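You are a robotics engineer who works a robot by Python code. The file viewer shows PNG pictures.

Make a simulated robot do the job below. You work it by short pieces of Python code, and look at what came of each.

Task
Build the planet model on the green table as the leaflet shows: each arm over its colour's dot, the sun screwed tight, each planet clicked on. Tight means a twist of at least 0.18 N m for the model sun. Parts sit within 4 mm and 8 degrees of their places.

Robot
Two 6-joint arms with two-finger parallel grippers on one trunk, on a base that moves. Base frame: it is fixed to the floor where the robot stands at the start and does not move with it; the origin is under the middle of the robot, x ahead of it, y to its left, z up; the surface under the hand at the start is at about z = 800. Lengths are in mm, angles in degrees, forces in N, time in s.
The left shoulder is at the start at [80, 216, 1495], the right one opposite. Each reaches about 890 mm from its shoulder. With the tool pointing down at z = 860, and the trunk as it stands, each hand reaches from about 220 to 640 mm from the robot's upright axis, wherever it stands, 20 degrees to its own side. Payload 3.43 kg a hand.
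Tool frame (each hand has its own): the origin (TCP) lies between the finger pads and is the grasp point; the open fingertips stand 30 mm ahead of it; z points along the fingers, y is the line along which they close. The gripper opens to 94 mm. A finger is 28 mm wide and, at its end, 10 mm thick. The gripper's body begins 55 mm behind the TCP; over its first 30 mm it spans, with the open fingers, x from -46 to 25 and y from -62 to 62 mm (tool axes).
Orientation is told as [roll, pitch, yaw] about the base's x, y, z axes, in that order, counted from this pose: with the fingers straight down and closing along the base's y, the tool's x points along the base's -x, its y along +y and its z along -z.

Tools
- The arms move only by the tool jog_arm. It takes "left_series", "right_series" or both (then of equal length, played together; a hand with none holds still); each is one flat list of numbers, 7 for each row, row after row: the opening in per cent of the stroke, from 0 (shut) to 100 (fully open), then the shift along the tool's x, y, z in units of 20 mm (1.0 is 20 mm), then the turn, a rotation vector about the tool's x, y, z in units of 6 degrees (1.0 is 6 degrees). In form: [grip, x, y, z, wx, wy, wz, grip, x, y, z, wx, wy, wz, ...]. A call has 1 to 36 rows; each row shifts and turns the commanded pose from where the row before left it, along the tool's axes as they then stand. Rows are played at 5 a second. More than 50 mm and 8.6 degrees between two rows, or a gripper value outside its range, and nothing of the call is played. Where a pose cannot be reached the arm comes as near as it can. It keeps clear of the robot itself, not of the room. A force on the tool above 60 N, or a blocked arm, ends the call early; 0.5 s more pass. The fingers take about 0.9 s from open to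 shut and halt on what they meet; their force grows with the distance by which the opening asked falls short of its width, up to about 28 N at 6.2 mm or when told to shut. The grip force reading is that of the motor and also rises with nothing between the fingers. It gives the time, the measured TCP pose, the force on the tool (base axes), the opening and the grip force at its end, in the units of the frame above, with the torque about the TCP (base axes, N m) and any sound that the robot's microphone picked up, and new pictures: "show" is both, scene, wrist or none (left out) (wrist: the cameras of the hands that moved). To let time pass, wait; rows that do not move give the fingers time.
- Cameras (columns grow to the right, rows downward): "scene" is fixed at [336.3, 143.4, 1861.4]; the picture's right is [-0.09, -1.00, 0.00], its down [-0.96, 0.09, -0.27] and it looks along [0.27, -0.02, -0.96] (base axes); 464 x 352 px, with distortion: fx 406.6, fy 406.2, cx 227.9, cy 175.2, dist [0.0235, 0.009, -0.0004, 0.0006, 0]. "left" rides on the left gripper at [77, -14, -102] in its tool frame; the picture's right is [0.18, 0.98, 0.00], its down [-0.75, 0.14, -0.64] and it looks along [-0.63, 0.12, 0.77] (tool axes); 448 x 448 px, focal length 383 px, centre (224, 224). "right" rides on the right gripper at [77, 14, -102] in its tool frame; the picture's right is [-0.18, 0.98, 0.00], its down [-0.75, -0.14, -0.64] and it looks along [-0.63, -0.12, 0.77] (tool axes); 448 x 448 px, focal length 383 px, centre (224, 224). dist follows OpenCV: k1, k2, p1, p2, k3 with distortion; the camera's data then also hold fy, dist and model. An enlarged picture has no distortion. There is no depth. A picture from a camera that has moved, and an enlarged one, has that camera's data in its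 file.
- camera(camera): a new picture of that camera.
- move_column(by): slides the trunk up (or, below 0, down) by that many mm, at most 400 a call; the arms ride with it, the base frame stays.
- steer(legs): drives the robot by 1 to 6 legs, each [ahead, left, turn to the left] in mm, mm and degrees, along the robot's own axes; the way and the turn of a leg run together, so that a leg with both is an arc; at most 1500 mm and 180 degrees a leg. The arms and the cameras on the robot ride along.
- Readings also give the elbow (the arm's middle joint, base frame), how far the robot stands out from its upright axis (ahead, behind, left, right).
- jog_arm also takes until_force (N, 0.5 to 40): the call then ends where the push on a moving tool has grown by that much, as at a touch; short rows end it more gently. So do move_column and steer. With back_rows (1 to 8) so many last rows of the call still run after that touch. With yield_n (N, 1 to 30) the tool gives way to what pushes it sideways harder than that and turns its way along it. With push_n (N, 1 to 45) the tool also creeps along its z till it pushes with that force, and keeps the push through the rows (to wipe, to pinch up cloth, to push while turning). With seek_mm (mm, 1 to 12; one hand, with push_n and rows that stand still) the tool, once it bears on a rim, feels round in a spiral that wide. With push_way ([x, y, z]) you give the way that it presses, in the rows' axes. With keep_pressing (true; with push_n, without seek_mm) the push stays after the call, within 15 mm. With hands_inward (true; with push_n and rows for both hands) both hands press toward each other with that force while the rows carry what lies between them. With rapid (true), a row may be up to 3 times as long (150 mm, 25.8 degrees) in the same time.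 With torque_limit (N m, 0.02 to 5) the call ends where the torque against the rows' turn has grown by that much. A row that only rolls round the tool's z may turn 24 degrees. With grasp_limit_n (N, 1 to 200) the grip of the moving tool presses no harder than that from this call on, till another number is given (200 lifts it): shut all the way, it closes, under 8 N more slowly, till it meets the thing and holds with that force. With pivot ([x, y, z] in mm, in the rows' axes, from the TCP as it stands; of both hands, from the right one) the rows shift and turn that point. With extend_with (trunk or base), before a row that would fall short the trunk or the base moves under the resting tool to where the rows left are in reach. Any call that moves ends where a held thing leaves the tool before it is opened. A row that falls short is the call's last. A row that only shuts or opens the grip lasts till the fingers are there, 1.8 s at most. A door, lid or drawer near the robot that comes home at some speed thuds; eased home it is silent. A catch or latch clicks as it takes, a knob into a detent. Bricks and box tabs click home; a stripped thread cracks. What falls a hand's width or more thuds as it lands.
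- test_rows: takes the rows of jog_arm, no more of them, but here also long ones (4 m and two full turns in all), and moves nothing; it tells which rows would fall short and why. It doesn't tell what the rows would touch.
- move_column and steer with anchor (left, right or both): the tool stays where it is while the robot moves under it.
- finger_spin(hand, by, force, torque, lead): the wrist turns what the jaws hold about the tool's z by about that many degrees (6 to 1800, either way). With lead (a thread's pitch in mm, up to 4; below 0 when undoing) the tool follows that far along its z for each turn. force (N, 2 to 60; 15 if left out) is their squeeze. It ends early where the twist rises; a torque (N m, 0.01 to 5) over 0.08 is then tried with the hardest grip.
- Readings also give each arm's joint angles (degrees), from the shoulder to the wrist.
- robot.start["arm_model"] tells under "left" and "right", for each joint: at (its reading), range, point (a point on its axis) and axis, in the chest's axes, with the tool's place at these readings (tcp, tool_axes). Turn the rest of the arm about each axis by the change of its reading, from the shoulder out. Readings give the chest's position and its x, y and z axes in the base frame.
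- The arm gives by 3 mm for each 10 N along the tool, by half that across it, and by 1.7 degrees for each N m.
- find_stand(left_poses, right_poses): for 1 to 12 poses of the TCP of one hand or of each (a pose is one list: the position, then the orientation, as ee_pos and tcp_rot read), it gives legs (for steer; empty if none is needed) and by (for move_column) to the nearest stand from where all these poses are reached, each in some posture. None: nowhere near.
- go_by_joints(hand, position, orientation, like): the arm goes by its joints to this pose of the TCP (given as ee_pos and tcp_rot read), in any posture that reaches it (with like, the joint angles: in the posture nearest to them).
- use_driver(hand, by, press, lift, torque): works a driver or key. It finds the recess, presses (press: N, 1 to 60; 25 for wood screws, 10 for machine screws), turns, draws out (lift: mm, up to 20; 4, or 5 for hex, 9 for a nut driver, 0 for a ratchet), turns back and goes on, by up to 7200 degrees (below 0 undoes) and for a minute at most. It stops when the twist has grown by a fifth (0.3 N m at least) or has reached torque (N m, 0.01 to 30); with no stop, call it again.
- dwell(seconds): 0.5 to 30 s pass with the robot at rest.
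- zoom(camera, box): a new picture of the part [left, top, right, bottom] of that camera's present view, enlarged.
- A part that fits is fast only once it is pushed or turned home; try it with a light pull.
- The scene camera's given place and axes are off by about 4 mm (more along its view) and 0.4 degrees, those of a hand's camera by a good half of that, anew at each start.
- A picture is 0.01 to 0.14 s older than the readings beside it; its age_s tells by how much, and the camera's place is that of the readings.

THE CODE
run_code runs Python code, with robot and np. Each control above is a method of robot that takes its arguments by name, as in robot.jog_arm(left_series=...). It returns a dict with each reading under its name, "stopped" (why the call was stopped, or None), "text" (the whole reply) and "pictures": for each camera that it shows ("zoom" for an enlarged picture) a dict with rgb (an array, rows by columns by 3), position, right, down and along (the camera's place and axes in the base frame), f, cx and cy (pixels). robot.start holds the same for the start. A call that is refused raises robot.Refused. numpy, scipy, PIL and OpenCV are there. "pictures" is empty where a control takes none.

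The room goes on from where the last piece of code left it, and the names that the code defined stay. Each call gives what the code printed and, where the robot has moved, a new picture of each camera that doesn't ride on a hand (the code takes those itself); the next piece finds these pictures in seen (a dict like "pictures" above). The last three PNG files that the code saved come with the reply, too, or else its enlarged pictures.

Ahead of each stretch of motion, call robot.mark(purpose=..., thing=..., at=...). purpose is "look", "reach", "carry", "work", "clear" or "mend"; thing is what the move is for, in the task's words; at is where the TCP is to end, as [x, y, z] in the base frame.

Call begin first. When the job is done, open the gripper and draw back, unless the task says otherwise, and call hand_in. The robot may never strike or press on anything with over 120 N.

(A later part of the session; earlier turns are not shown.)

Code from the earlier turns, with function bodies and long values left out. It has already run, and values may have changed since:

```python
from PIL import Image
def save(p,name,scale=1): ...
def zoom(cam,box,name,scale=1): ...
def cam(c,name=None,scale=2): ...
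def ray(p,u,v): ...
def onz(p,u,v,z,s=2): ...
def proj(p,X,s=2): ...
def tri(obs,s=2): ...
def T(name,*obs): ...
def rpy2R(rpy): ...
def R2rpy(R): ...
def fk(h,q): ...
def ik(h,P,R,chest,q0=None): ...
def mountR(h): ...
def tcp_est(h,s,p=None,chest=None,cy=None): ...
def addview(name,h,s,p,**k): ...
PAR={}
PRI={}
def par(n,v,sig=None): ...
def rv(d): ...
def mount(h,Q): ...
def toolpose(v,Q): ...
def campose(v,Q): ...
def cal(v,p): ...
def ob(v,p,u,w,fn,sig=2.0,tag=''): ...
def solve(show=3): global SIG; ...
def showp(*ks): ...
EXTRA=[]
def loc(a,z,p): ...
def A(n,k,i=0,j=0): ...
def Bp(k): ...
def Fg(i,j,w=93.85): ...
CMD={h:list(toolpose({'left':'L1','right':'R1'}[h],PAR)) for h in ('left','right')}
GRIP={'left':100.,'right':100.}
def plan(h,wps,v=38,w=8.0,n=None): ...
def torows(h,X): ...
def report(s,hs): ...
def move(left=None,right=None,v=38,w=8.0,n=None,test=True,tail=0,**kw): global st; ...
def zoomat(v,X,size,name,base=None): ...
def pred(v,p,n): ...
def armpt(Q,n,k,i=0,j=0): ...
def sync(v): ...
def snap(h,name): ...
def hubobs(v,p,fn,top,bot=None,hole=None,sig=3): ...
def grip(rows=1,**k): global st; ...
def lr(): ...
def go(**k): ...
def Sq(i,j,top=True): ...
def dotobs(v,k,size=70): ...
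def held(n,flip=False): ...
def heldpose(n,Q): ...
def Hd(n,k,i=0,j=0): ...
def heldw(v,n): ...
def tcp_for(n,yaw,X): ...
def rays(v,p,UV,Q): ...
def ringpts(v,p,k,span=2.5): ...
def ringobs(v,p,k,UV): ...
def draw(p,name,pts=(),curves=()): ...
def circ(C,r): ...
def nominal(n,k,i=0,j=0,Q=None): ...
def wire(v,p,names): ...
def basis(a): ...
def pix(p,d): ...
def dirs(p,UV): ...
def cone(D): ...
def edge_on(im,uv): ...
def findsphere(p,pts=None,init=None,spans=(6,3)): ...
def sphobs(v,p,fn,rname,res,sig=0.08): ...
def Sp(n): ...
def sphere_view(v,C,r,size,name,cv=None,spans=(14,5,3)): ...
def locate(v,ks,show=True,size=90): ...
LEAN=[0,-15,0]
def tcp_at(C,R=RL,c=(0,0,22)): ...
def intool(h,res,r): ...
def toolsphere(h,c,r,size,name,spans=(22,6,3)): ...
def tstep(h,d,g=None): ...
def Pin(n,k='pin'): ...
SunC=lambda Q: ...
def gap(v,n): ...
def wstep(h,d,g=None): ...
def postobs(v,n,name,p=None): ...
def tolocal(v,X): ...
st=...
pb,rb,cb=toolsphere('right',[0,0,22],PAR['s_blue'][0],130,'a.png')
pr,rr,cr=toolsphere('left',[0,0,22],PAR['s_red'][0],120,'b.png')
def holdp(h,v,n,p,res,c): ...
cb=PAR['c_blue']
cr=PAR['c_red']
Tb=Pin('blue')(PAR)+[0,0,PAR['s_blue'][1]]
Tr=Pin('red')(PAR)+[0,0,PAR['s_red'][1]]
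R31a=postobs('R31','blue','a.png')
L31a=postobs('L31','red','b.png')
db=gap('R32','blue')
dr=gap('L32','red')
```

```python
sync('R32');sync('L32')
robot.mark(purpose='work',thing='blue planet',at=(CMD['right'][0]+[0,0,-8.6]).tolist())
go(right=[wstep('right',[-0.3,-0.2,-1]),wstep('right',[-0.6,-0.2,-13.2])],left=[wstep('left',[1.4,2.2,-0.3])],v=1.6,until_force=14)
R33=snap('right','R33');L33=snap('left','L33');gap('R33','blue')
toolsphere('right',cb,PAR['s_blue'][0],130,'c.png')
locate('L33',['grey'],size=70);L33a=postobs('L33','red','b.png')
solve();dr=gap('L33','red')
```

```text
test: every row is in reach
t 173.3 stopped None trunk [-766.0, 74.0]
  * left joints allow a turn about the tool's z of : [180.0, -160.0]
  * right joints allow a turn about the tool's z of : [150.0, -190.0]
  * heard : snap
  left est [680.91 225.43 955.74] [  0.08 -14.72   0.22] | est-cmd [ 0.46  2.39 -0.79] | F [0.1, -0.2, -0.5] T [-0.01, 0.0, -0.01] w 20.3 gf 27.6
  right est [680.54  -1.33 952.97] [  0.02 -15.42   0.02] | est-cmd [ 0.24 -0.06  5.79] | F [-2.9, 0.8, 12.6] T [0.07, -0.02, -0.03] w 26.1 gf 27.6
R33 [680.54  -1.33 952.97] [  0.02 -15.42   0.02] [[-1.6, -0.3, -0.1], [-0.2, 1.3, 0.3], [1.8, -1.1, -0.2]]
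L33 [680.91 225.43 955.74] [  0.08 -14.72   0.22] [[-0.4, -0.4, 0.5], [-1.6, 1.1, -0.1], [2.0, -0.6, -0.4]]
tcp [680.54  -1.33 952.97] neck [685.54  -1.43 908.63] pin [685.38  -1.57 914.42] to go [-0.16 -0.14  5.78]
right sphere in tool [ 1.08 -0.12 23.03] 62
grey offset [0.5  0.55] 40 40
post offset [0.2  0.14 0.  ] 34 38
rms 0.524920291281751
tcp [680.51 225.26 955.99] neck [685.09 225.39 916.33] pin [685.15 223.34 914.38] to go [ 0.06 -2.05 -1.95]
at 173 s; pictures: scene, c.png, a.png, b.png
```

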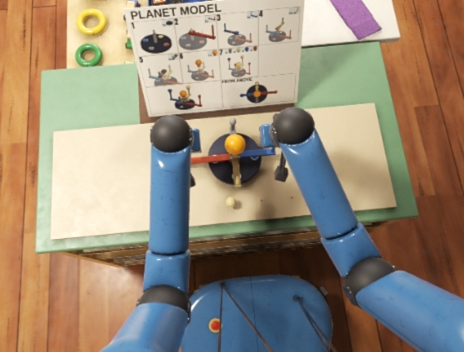

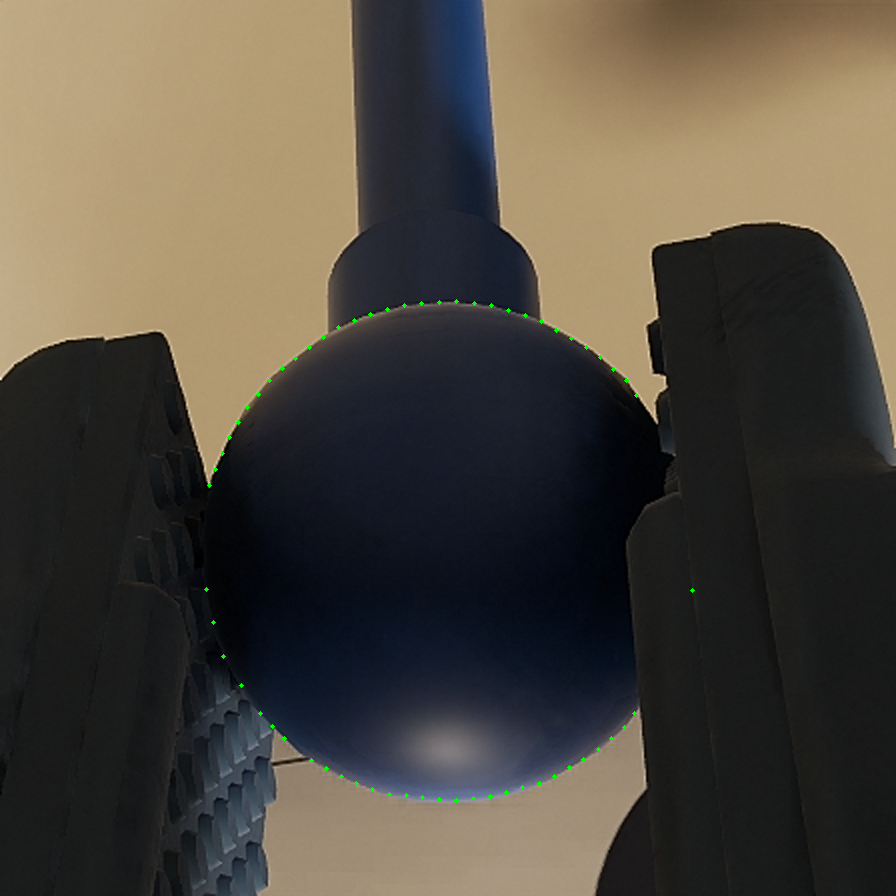

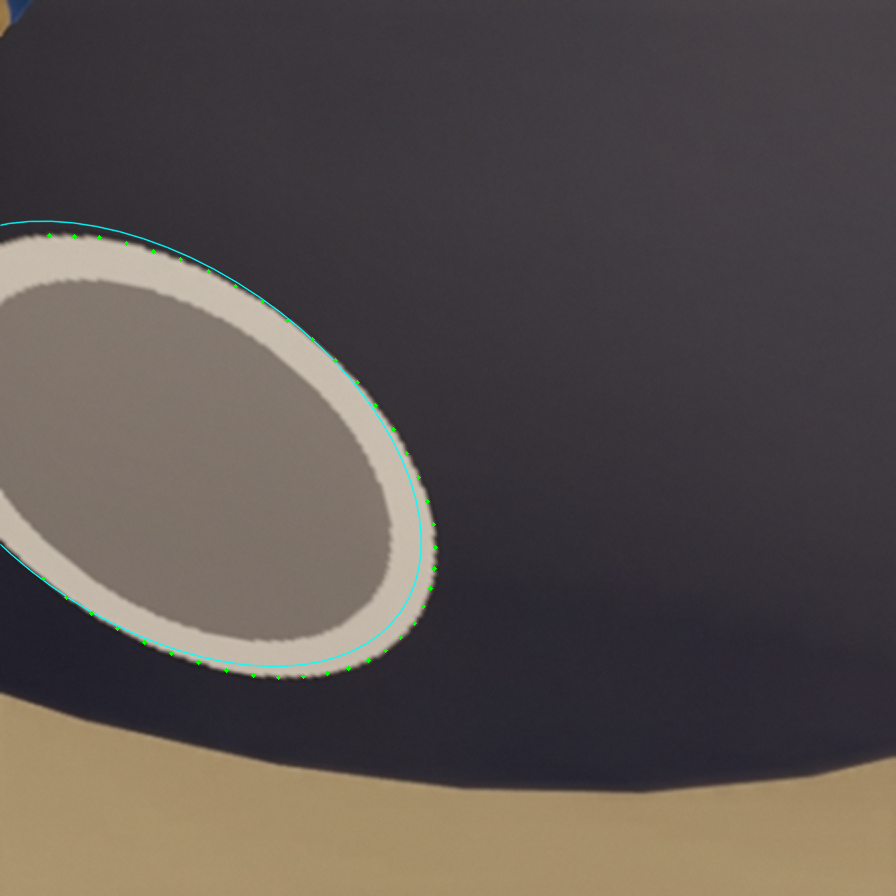

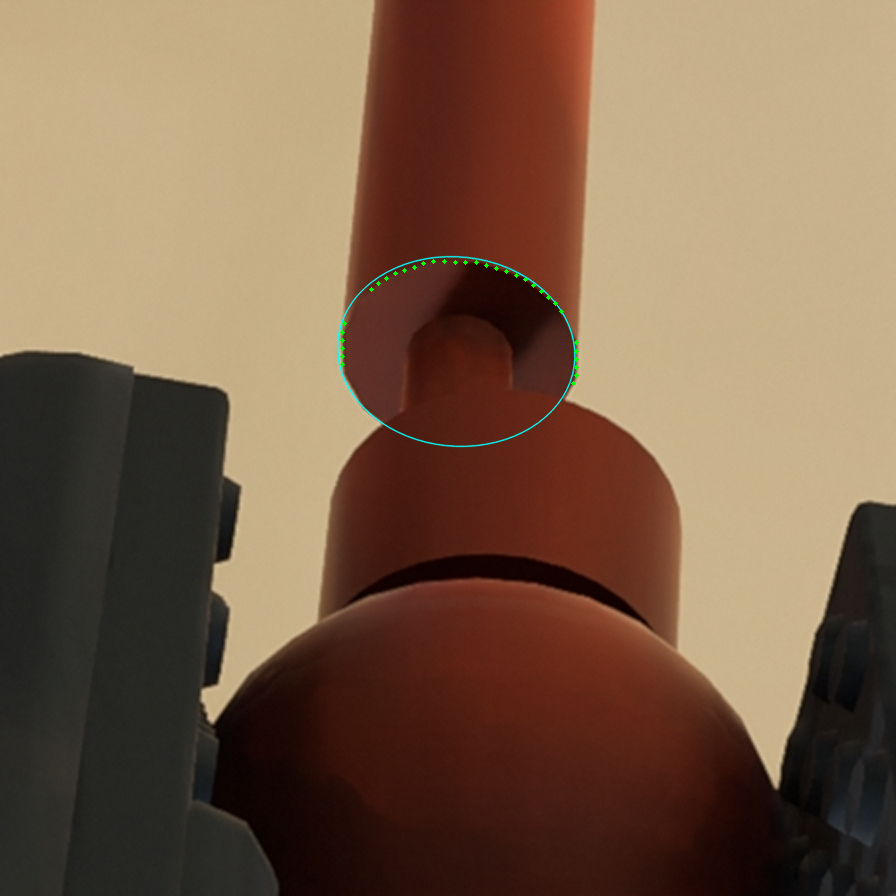

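```python
sync('L33')
robot.mark(purpose='work',thing='red planet',at=(CMD['left'][0]+[0,-2,-9]).tolist())
go(left=[wstep('left',[0,-1.2,-0.6]),wstep('left',[0,-1.2,-4.5])],v=1.2,until_force=3)
L34=snap('left','L34')
locate('L34',['grey'],size=70);L34a=postobs('L34','red','b.png')
solve();dr=gap('L34','red')
```

```text
test: every row is in reach
t 175.0 stopped None trunk [-766.0, 74.0]
  * left joints allow a turn about the tool's z of : [180.0, -160.0]
  left est [681.39 223.72 952.01] [  0.1  -14.71   0.23] | est-cmd [ 0.87 -0.34  0.52] | F [0.2, -0.6, 0.1] T [-0.01, 0.04, 0.02] w 20.3 gf 28.1
L34 [681.39 223.72 952.01] [  0.1  -14.71   0.23] [[-0.4, 0.2, -0.0], [-1.0, 0.8, 0.1], [1.4, -0.9, -0.0]]
grey offset [1.4  0.85] 40 40
post offset [1.1  0.47 0.  ] 30 33
rms 0.5278298261564753
tcp [680.29 223.28 952.11] neck [684.83 223.41 912.49] pin [685.16 223.33 914.41] to go [ 0.33 -0.08  1.92]
at 175 s; pictures: scene, a.png, b.png
```

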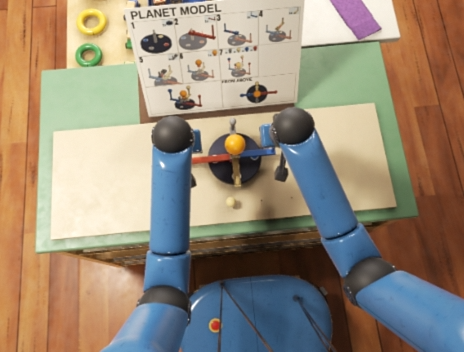

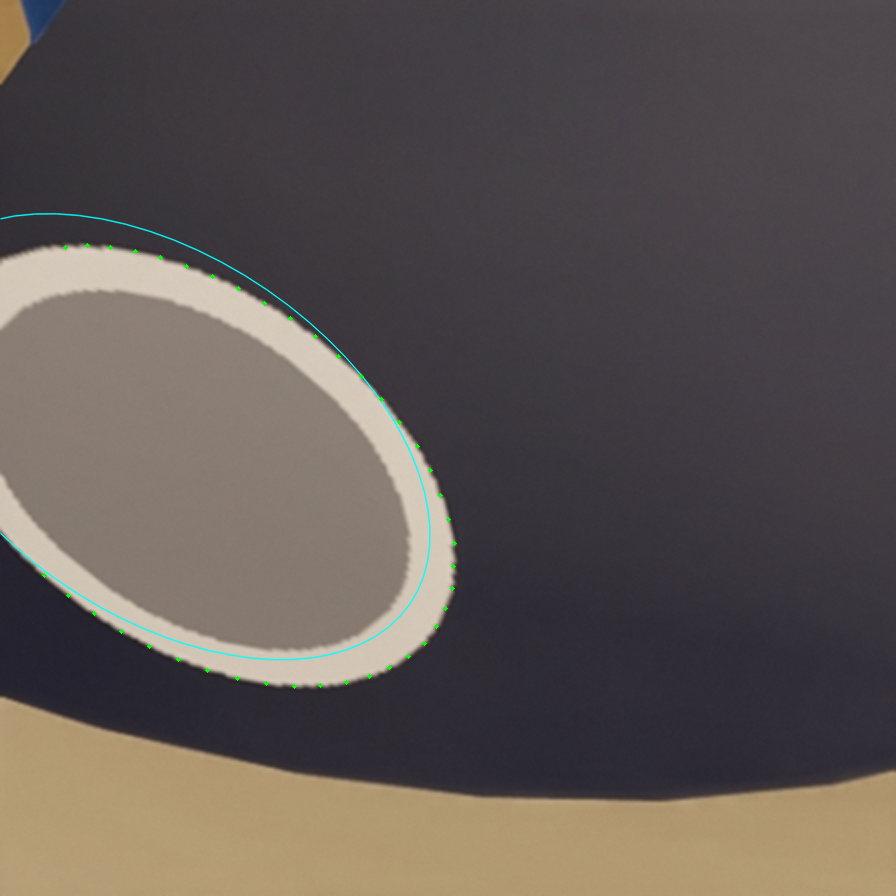

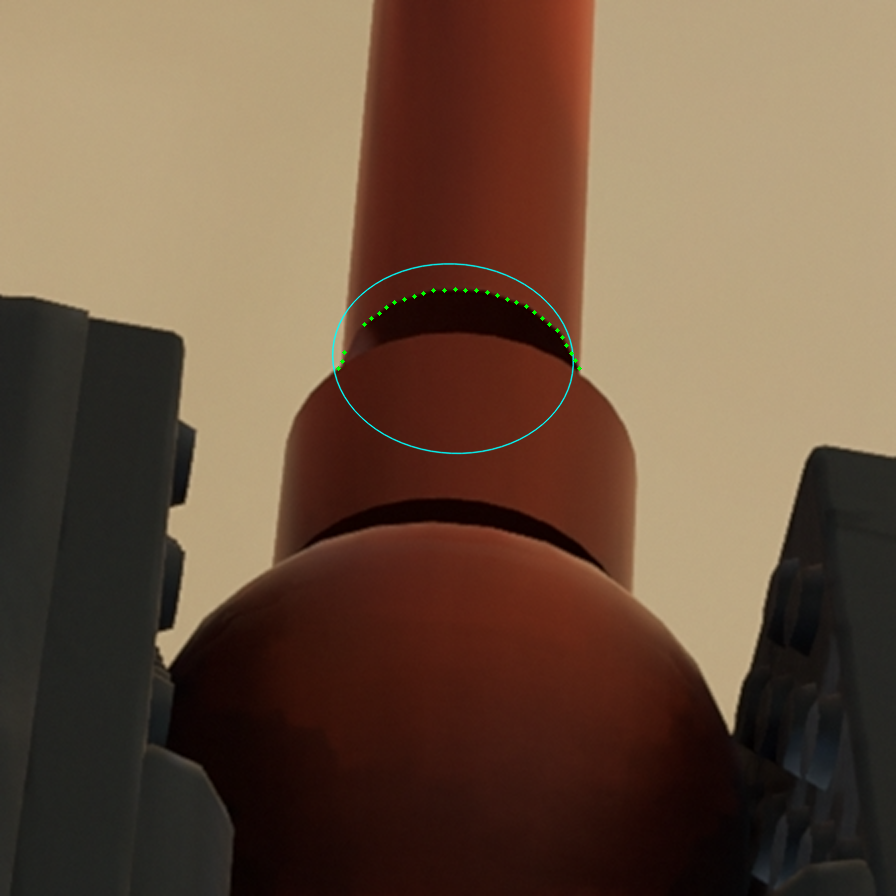

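```python
sync('L34')
go(left=[wstep('left',[-0.3,-0.2,-10])],v=1.6,until_force=14)
L35=snap('left','L35');gap('L35','red');print(st['right_force'],st['right_ee_pos'])
toolsphere('left',cr,PAR['s_red'][0],130,'a.png');toolsphere('right',cb,PAR['s_blue'][0],130,'b.png')
R35=snap('right','R35');gap('R35','blue')
Image.fromarray(np.hstack([L35['rgb'],R35['rgb']])).save('lr.png')
```

```text
test: every row is in reach
t 177.0 stopped None trunk [-766.0, 74.0]
  * left joints allow a turn about the tool's z of : [180.0, -160.0]
  * heard : snap
  left est [680.99 223.1  947.83] [ -0.02 -14.88   0.26] | est-cmd [1.   0.02 5.72] | F [-1.0, 1.6, 10.5] T [-0.02, 0.04, -0.02] w 20.3 gf 28.3
L35 [680.99 223.1  947.83] [ -0.02 -14.88   0.26] [[-0.1, -0.1, -0.1], [-2.0, 0.8, 0.5], [2.1, -0.7, -0.4]]
tcp [680.99 223.1  947.83] neck [685.61 223.21 908.23] pin [685.16 223.33 914.41] to go [-0.45  0.12  6.18]
[0.4, 0.9, 10.6] [678.8, -1.7, 952.9]
left sphere in tool [ 0.95  0.09 21.02] 50
right sphere in tool [ 1.06 -0.15 23.  ] 62
R35 [680.42  -1.42 952.72] [  0.09 -15.63   0.07] [[-1.6, -0.3, 0.2], [-0.8, 1.1, 0.3], [2.4, -0.8, -0.4]]
tcp [680.42  -1.42 952.72] neck [685.5   -1.49 908.45] pin [685.39  -1.57 914.45] to go [-0.11 -0.09  6.01]
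at 177 s; pictures: scene, a.png, b.png, lr.png
```

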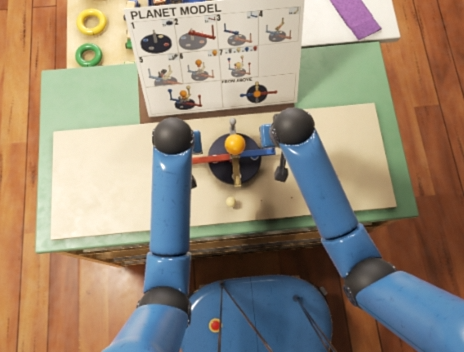

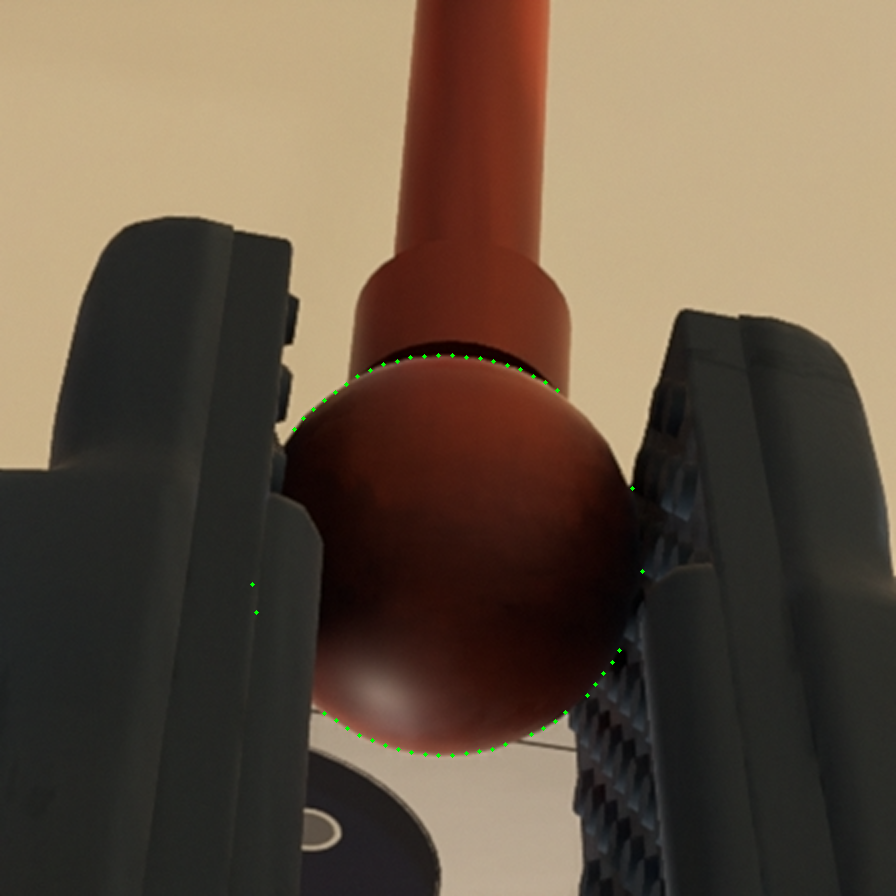

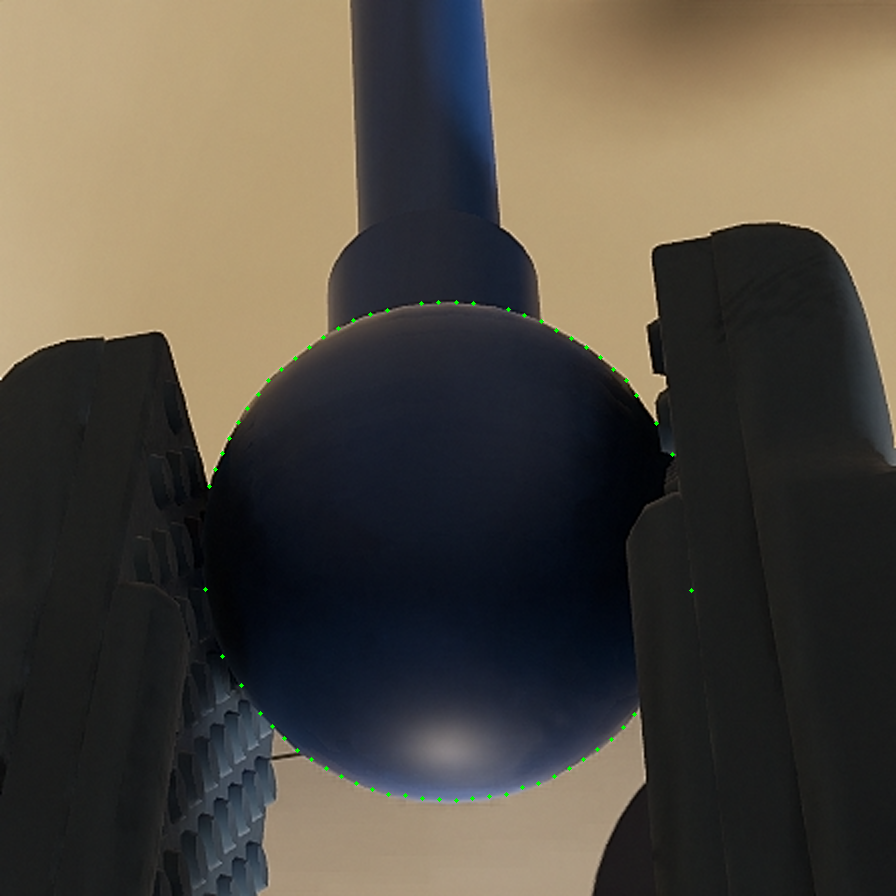

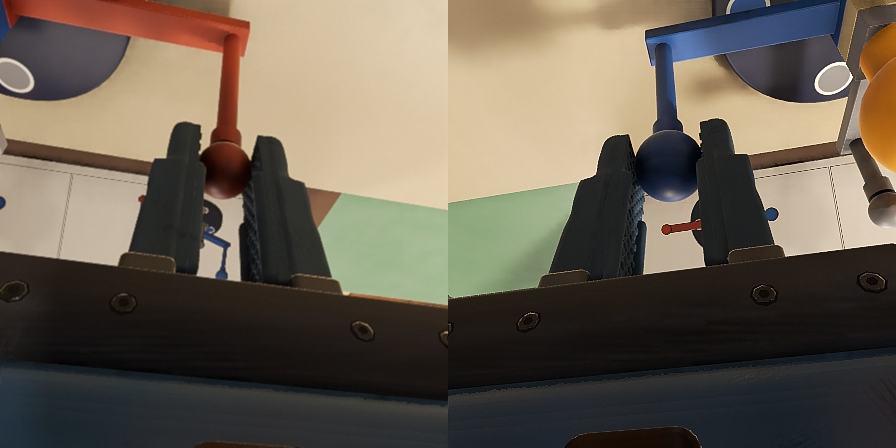

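```python
robot.mark(purpose='work',thing='red and blue planets',at=[680.5,223.2,948.5])
go(left=[wstep('left',[0,0,7.2])],right=[wstep('right',[0,0,7.3])],v=3,tail=2)
L36=snap('left','L36');R36=snap('right','R36');gap('L36','red');gap('R36','blue');lr()
```

```text
test: every row is in reach
t 178.5 stopped None trunk [-766.0, 74.0]
  * left_mean force : [-2.67, 1.26, -0.82]
  * right_mean force : [0.04, 2.22, -2.59]
  * left joints allow a turn about the tool's z of : [180.0, -160.0]
  * right joints allow a turn about the tool's z of : [150.0, -190.0]
  left est [681.21 222.95 948.3 ] [ -0.04 -14.56   0.22] | est-cmd [ 1.22 -0.13 -1.01] | F [-1.5, 0.2, -2.0] T [-0.08, 0.01, 0.01] w 20.3 gf 28.4
  right est [680.13  -1.91 952.84] [ -0.04 -15.01   0.1 ] | est-cmd [-0.17 -0.64 -1.64] | F [-0.3, 1.5, -2.8] T [0.01, -0.03, 0.01] w 26.1 gf 27.7
L36 [681.21 222.95 948.3 ] [ -0.04 -14.56   0.22] [[-0.0, 0.0, -0.6], [-0.5, 1.1, 0.1], [0.5, -1.2, 0.5]]
R36 [680.13  -1.91 952.84] [ -0.04 -15.01   0.1 ] [[-1.0, 0.3, 0.3], [0.6, 0.5, -0.2], [0.4, -0.8, -0.0]]
tcp [681.21 222.95 948.3 ] neck [685.71 223.06 908.68] pin [685.16 223.33 914.41] to go [-0.55  0.28  5.73]
tcp [680.13  -1.91 952.84] neck [684.96  -2.03 908.52] pin [685.39  -1.57 914.45] to go [0.43 0.46 5.94]
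at 179 s; pictures: scene, lr.png
```

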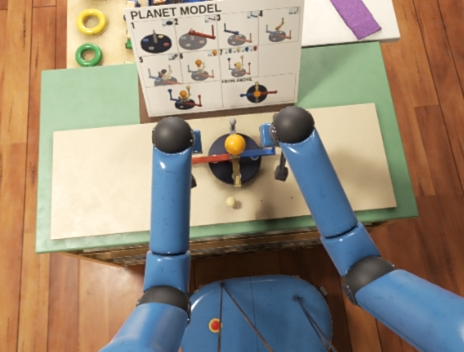

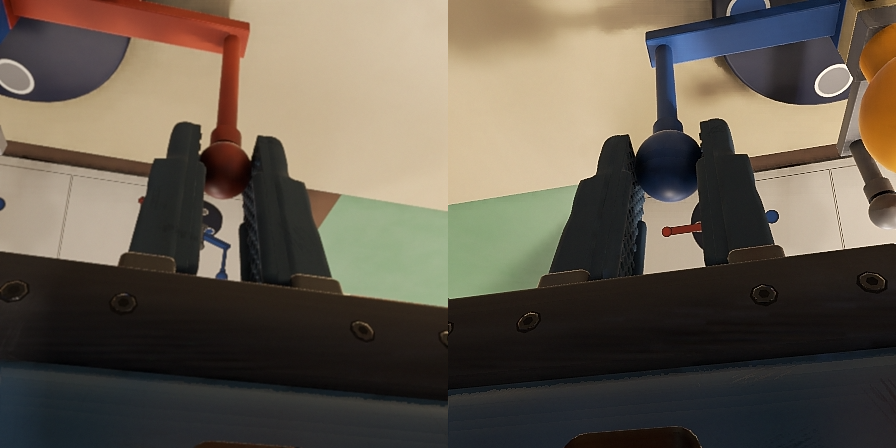

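```python
robot.mark(purpose='clear',thing='red and blue planets',at=[672,223,978])
grip(left=42,right=48)
Cc=Sp('cream')(PAR)
robot.mark(purpose='reach',thing='cream planet',at=tcp_at(Cc).tolist())
go(left=[([670,223,977],LEAN,44),([580,185,958],LEAN,46),(tcp_at(Cc,c=(0,0,85))+[0,4,0],LEAN,46),(tcp_at(Cc,c=(0,0,46)),LEAN,46)],
   right=[([671,-2,987],LEAN,50),([640,-80,1005],LEAN,55),([590,-200,1005],LEAN,60)],v=30)
L37=snap('left','L37');lr()
p,res=sphere_view('L37',Cc,PAR['s_cream'][0],100,'b.png',spans=(18,6,3));cc=intool('left',res,PAR['s_cream'][0]);print(cc)
```

```text
t 180.4 stopped None trunk [-766.0, 74.0]
  * left_mean force : [-0.64, 0.19, -0.26]
  * right_mean force : [-0.07, 0.33, -0.58]
  * left joints allow a turn about the tool's z of : [180.0, -160.0]
  * right joints allow a turn about the tool's z of : [150.0, -190.0]
  left est [680.25 223.68 948.71] [  0.51 -14.5    0.08] | est-cmd [ 0.26  0.6  -0.6 ] | F [0.7, -0.6, 0.2] T [0.01, -0.04, 0.0] w 39.1 gf 0.0
  right est [680.89  -2.61 953.22] [ -0.03 -14.96   0.12] | est-cmd [ 0.59 -1.34 -1.27] | F [-0.3, 0.1, 0.7] T [0.04, -0.03, -0.03] w 45.2 gf 0.0
test: every row is in reach
t 183.4 stopped None trunk [-766.0, 74.0]
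  * left joints allow a turn about the tool's z of : [200.0, -140.0]
  * right joints allow a turn about the tool's z of : [180.0, -160.0]
  left est [550.51 118.17 872.21] [  0.09 -15.12  -0.14] | est-cmd [-2.55 -0.94 -1.09] | F [-0.1, 0.6, -0.3] T [0.02, -0.03, 0.03] w 42.1 gf 0.1
  right est [ 591.87 -200.51 1003.68] [  0.29 -15.29  -0.28] | est-cmd [ 1.87 -0.51 -1.32] | F [-0.1, 0.3, -0.4] T [-0.03, 0.02, 0.01] w 57.1 gf 0.1
L37 [550.51 118.17 872.21] [  0.09 -15.12  -0.14] [[-0.3, -0.8, -1.1], [-1.0, 1.0, 0.3], [1.3, -0.2, 0.8]]
L37 sphere seen at [565.98 119.08 827.48] pred [564.96 119.11 828.86] 74
[-3.27  0.87 47.22]
at 183 s; pictures: scene, lr.png, b.png
```

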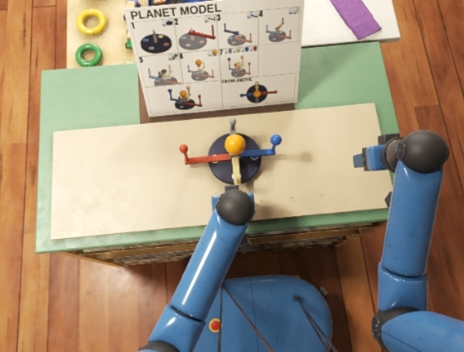

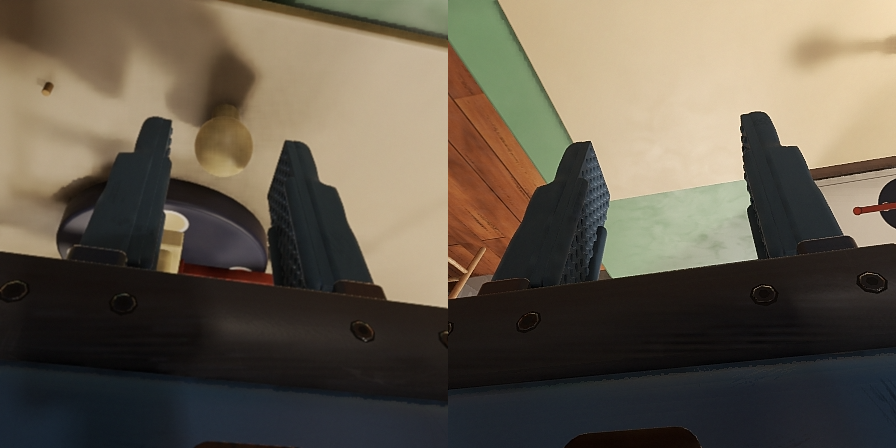

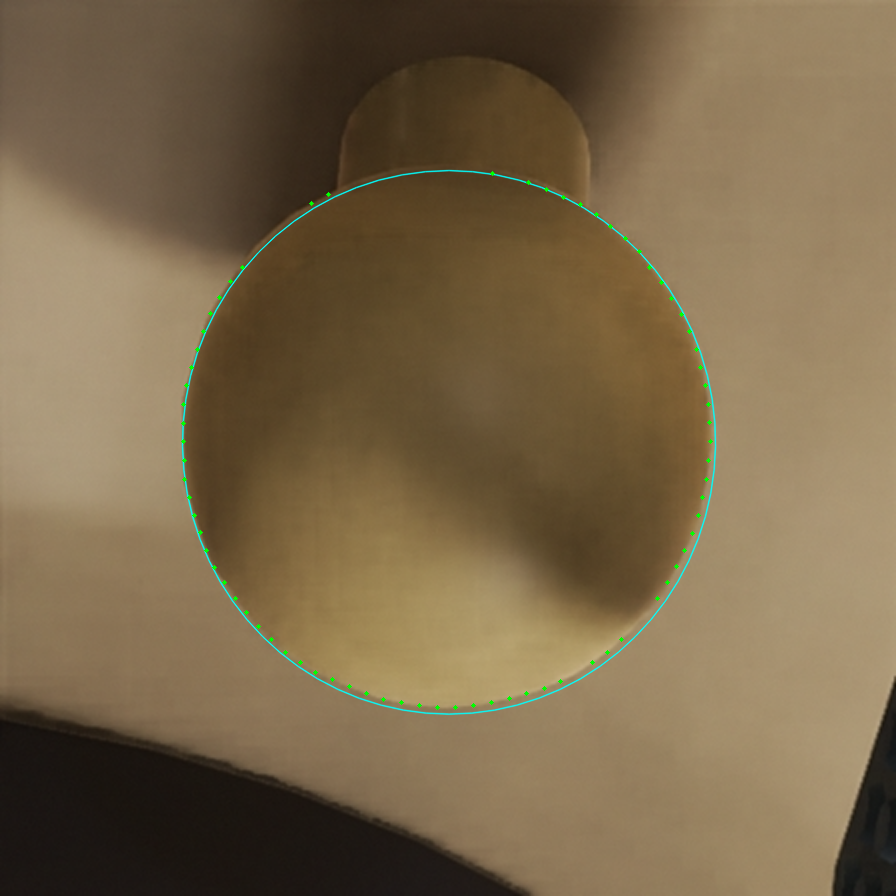

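```python
sphobs('L37',p,Sp('cream'),'s_cream',res,.15)
cc=tolocal('L37',Cc);print(cc)
dc=np.array([cc[0]*.4,cc[1]*.45,cc[2]-21.8])
go(left=[tstep('left',dc*[1,1,.55],42),tstep('left',dc,39)],v=12)
L38=snap('left','L38')
pc,rc,cc=toolsphere('left',tolocal('L38',Cc),PAR['s_cream'][0],130,'b.png')
```

```text
[-2.65  0.9  45.61]
test: every row is in reach
t 184.9 stopped None trunk [-766.0, 74.0]
  * left joints allow a turn about the tool's z of : [200.0, -140.0]
  left est [560.71 119.04 849.82] [  0.03 -15.11  -0.14] | est-cmd [ 0.47 -0.47 -0.75] | F [-0.5, -0.4, 0.2] T [0.03, -0.03, 0.01] w 36.2 gf 0.0
L38 [560.71 119.04 849.82] [  0.03 -15.11  -0.14] [[-0.4, -0.8, -0.2], [-0.4, 1.4, -0.0], [0.8, -0.6, 0.3]]
left sphere in tool [ 0.32 -0.09 22.05] 72
at 185 s; pictures: scene, b.png
```

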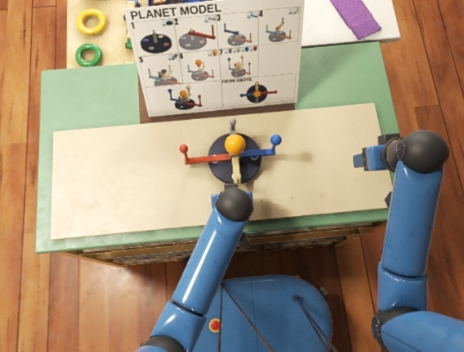

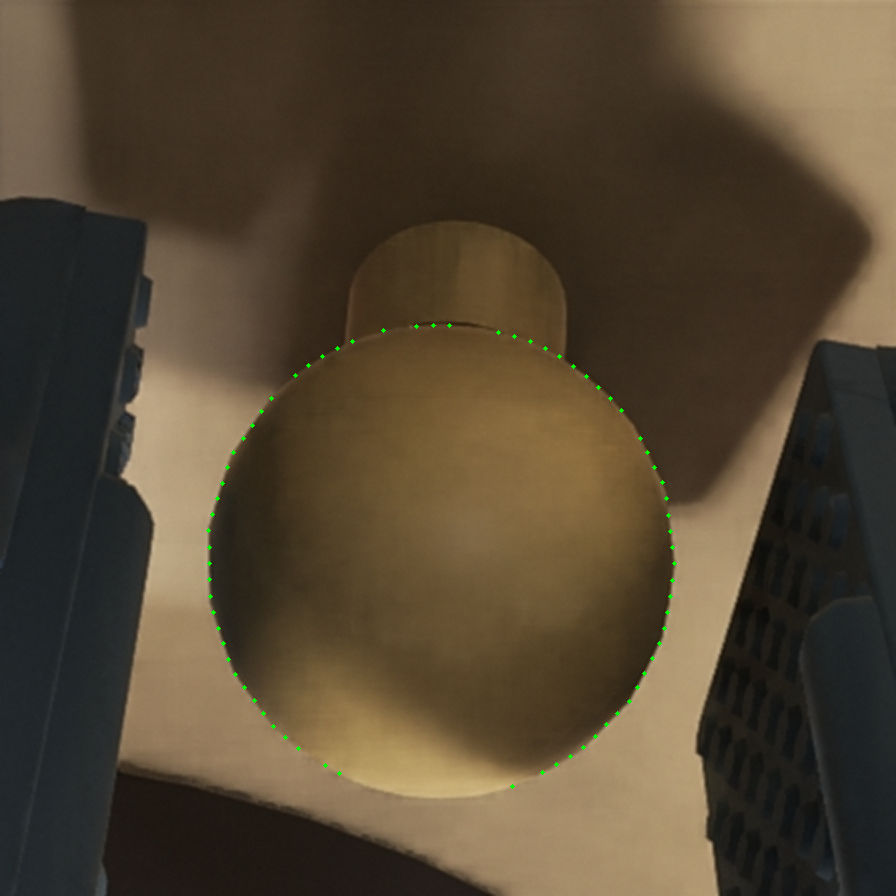

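```python
sphobs('L38',pc,Sp('cream'),'s_cream',rc,.12)
grip(left=0);L39=snap('left','L39')
pc,rc,cc=toolsphere('left',cc,PAR['s_cream'][0],130,'a.png',spans=(10,5,3))
holdp('left','L39','cream',pc,rc,cc);solve();showp('c_cream','s_cream');cc=PAR['c_cream']
assert 22<st['left_gripper_width']<27
CMD['left'][0]=CMD['left'][0]+[0.0,-0.4,-0.8]
Tc=Pin('cream')(PAR)+[0,0,PAR['s_cream'][1]]
robot.mark(purpose='carry',thing='cream planet',at=tcp_at(Tc-[0,0,7],c=cc).tolist())
go(left=[wstep('left',[0,0,22])]+[(tcp_at(X,c=cc),LEAN,None) for X in([567,115,915],[583,107,953],Tc+[0,0,18],Tc+[0,0,5])],v=22)
L40=snap('left','L40');lr()
L40a=postobs('L40','cream','b.png');solve();dc=gap('L40','cream')
```

```text
t 185.5 stopped None trunk [-766.0, 74.0]
  * left_mean force : [0.05, 0.11, 0.34]
  * right_mean force : [0.05, -0.03, -0.36]
  * left joints allow a turn about the tool's z of : [200.0, -140.0]
  left est [560.73 119.04 849.67] [  0.03 -15.1   -0.14] | est-cmd [ 0.49 -0.47 -0.9 ] | F [0.1, -0.2, -0.4] T [0.04, -0.02, 0.02] w 24.1 gf 27.7
L39 [560.73 119.04 849.67] [  0.03 -15.1   -0.14] [[-0.3, -0.8, -0.3], [-0.5, 1.4, -0.1], [0.8, -0.6, 0.4]]
left sphere in tool [ 0.44  0.11 21.4 ] 58
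rms 0.5292599005199835
c_cream [ 0.74  0.07 20.91] +- [0.26 0.17 0.47]
s_cream [12.9  20.57] +- [0.03 0.35]
test: every row is in reach
t 188.1 stopped None trunk [-766.0, 74.0]
  * left joints allow a turn about the tool's z of : [190.0, -140.0]
  left est [601.73 102.01 961.7 ] [  0.08 -15.12  -0.16] | est-cmd [0.61 2.62 0.26] | F [-0.1, -0.6, -0.5] T [-0.03, -0.02, -0.04] w 24.1 gf 28.6
L40 [601.73 102.01 961.7 ] [  0.08 -15.12  -0.16] [[-0.5, 0.3, -0.3], [-0.8, 0.0, -0.2], [1.3, -0.3, 0.5]]
post offset [ 0.17 -0.37  0.  ] 35 38
rms 0.5293489682018374
tcp [601.61 102.33 961.67] neck [606.34 102.42 920.72] pin [605.82  99.42 915.5 ] to go [-0.52 -3.   -5.22]
at 188 s; pictures: scene, a.png, lr.png, b.png
```

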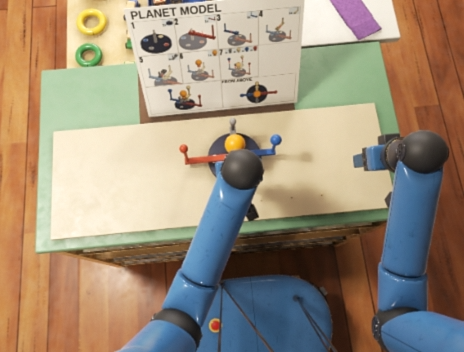

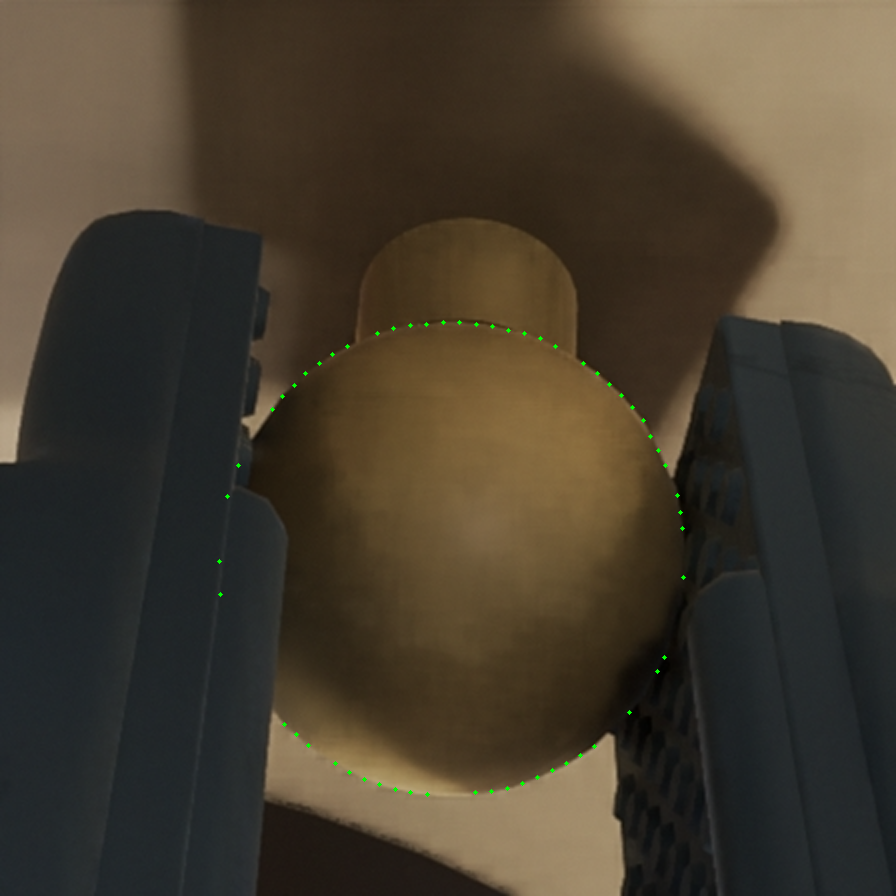

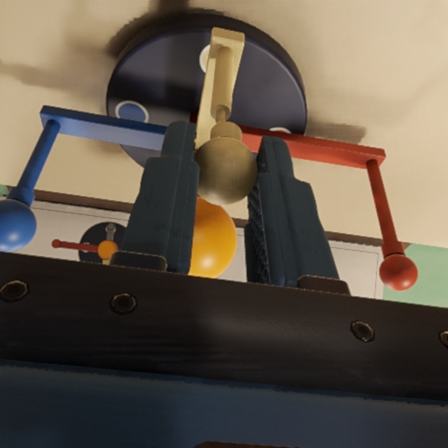

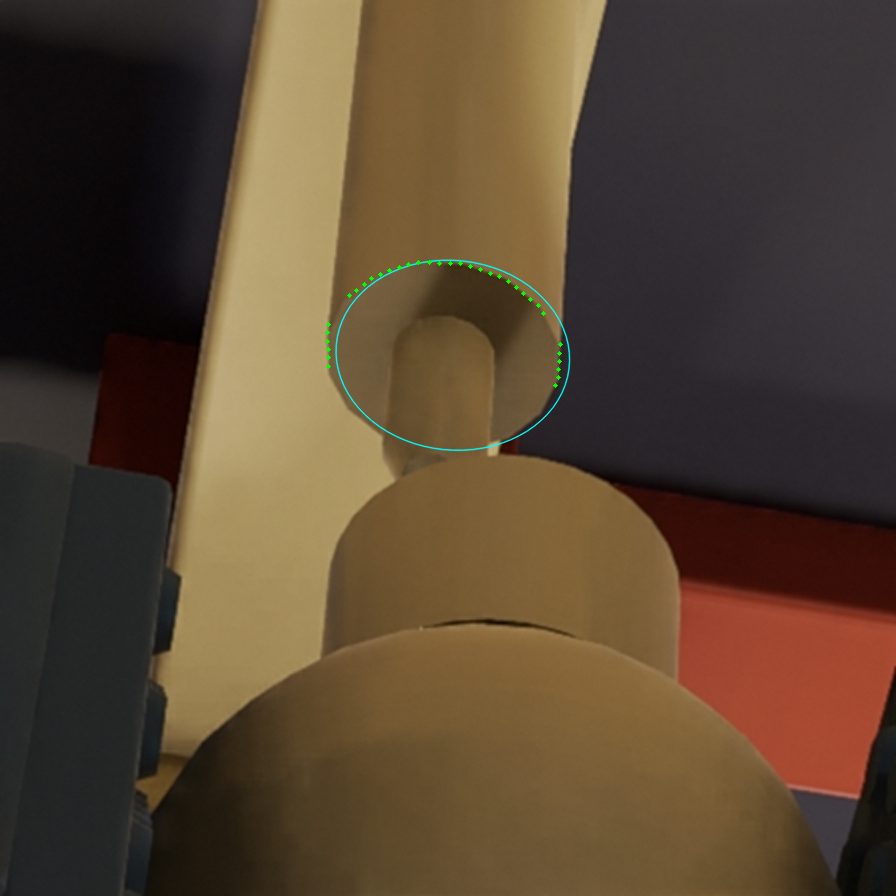

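```python
sync('L40')
go(left=[wstep('left',[-0.25,-2.3,-2.5]),wstep('left',[-0.25,-2.35,-7.8])],v=1.4,until_force=3)
L41=snap('left','L41')
L41a=postobs('L41','cream','b.png');solve();dc=gap('L41','cream')
```

```text
test: every row is in reach
t 190.1 stopped None trunk [-766.0, 74.0]
  * left joints allow a turn about the tool's z of : [200.0, -140.0]
  left est [600.78  97.65 954.81] [  0.2  -15.13  -0.17] | est-cmd [-0.58 -2.32  0.95] | F [0.4, 0.7, 2.2] T [0.04, -0.04, -0.02] w 24.1 gf 28.1
L41 [600.78  97.65 954.81] [  0.2  -15.13  -0.17] [[-0.2, 0.1, 0.2], [-0.7, -0.0, -0.4], [0.9, -0.1, 0.2]]
post offset [-0.61 -0.88  0.  ] 28 34
rms 0.5298212006507319
tcp [601.08  98.38 954.96] neck [605.83  98.53 914.01] pin [605.88  99.35 915.19] to go [0.05 0.81 1.18]
at 190 s; pictures: scene, b.png
```

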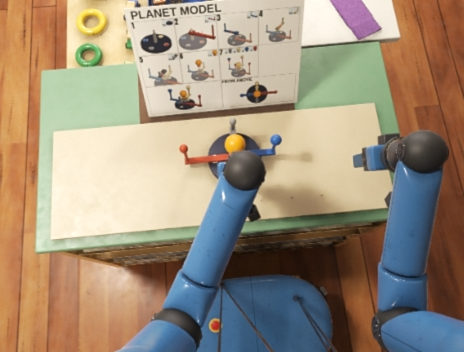

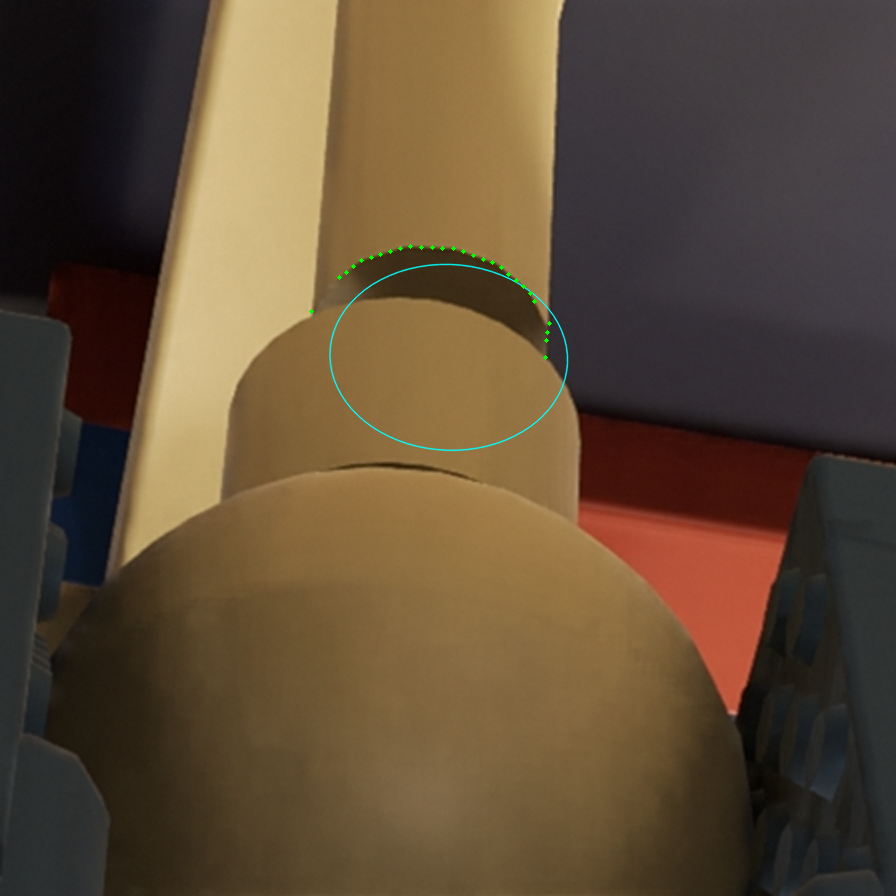

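```python
sync('L41')
robot.mark(purpose='work',thing='cream planet',at=(CMD['left'][0]+[0,0.8,-5.7]).tolist())
go(left=[wstep('left',[0,0.6,-0.2]),wstep('left',[-0.2,0.6,-10])],v=1.4,until_force=12)
L42=snap('left','L42');gap('L42','cream')
toolsphere('left',cc,PAR['s_cream'][0],130,'a.png',spans=(10,5,3));lr()
```

```text
test: every row is in reach
t 192.3 stopped None trunk [-766.0, 74.0]
  * left joints allow a turn about the tool's z of : [200.0, -140.0]
  * heard : snap
  left est [600.76  98.72 948.71] [  0.06 -15.33  -0.19] | est-cmd [-0.12 -0.25  3.75] | F [1.1, 2.3, 8.9] T [0.04, -0.05, 0.03] w 24.1 gf 28.0
L42 [600.76  98.72 948.71] [  0.06 -15.33  -0.19] [[-0.2, 0.4, -1.3], [-1.7, 0.4, 0.9], [1.8, -0.8, 0.4]]
tcp [600.76  98.72 948.71] neck [605.58  98.82 907.78] pin [605.88  99.35 915.19] to go [0.3  0.52 7.42]
left sphere in tool [ 0.54  0.16 21.29] 52
at 192 s; pictures: scene, a.png, lr.png
```

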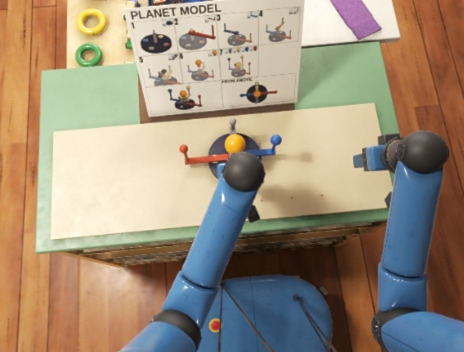

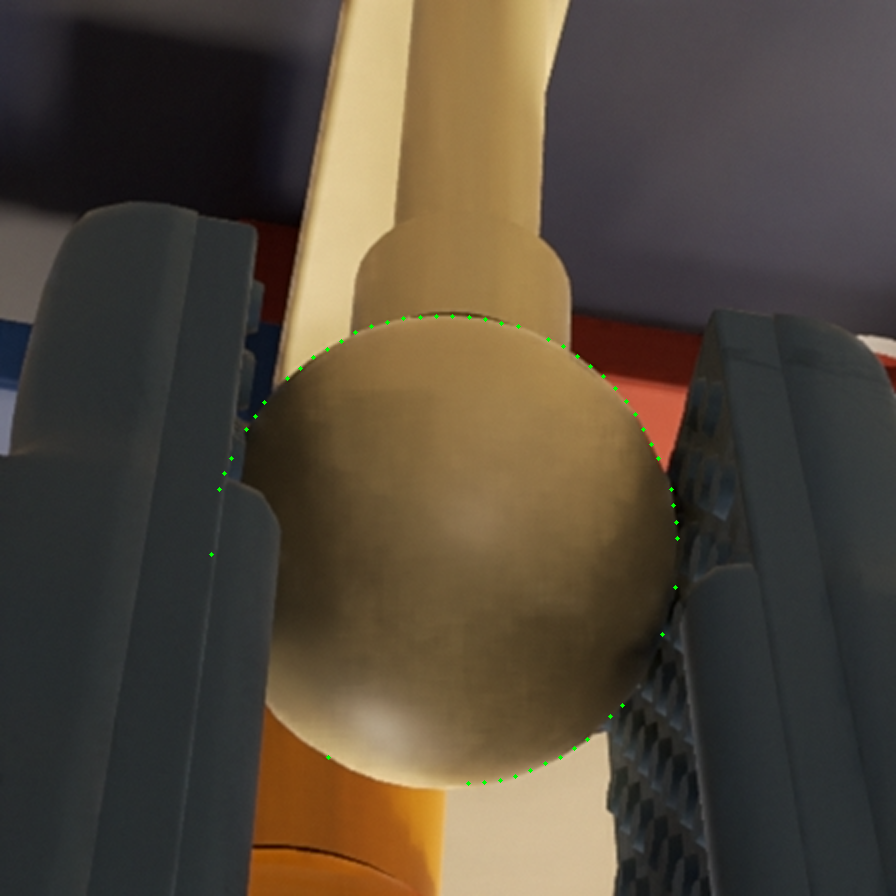

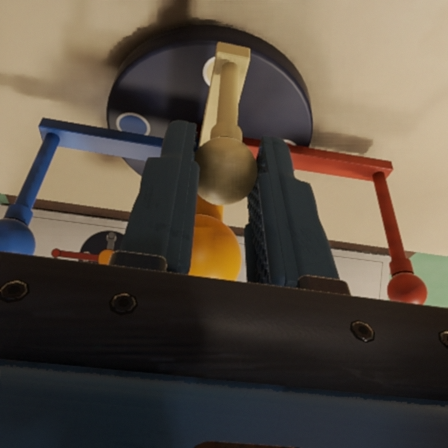

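```python
go(left=[wstep('left',[0,0.2,6.0])],v=3,tail=2)
L43=snap('left','L43');gap('L43','cream')
def seat(n): return Pin(n,'post')(PAR)+[0,0,PAR['s_'+n][1]]
def sphcurve(v,p,C,r):
    o,R=campose(v,PAR);c=(C-o)@R;d=np.linalg.norm(c);e1,e2=basis(c/d);ph=np.linspace(0,2*np.pi,73);al=np.arcsin(r/d)
    return pix(p,np.cos(al)*c/d+np.sin(al)*(np.outer(np.cos(ph),e1)+np.outer(np.sin(ph),e2)))
locate('L43',['blue'],size=70);solve()
for n,nm in(('red','a.png'),('blue','b.png')):
    p=zoomat('L43',seat(n)-[0,0,35],190,nm)
    draw(p,nm,curves=[sphcurve('L43',p,seat(n),PAR['s_'+n][0]),proj(cal('L43',p),circ(Pin(n,'post')(PAR),6.5),1),wire('L43',p,[n])[1]])
```

```text
test: every row is in reach
t 193.6 stopped None trunk [-766.0, 74.0]
  * left_mean force : [3.66, 0.3, -1.37]
  * right_mean force : [0.0, -0.21, -0.06]
  * left joints allow a turn about the tool's z of : [200.0, -140.0]
  left est [600.36  98.98 949.07] [  0.05 -15.26  -0.19] | est-cmd [-0.52 -0.2  -1.89] | F [3.4, 0.6, -1.9] T [-0.01, -0.14, 0.03] w 24.1 gf 27.9
L43 [600.36  98.98 949.07] [  0.05 -15.26  -0.19] [[0.3, 0.1, -1.6], [-1.2, 0.2, 0.7], [0.9, -0.3, 0.9]]
tcp [600.36  98.98 949.07] neck [605.16  99.08 908.14] pin [605.88  99.35 915.19] to go [0.72 0.27 7.06]
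blue offset [-0.25 -0.1 ] 39 42
rms 0.529917203436503
at 194 s; pictures: scene, a.png, b.png
```

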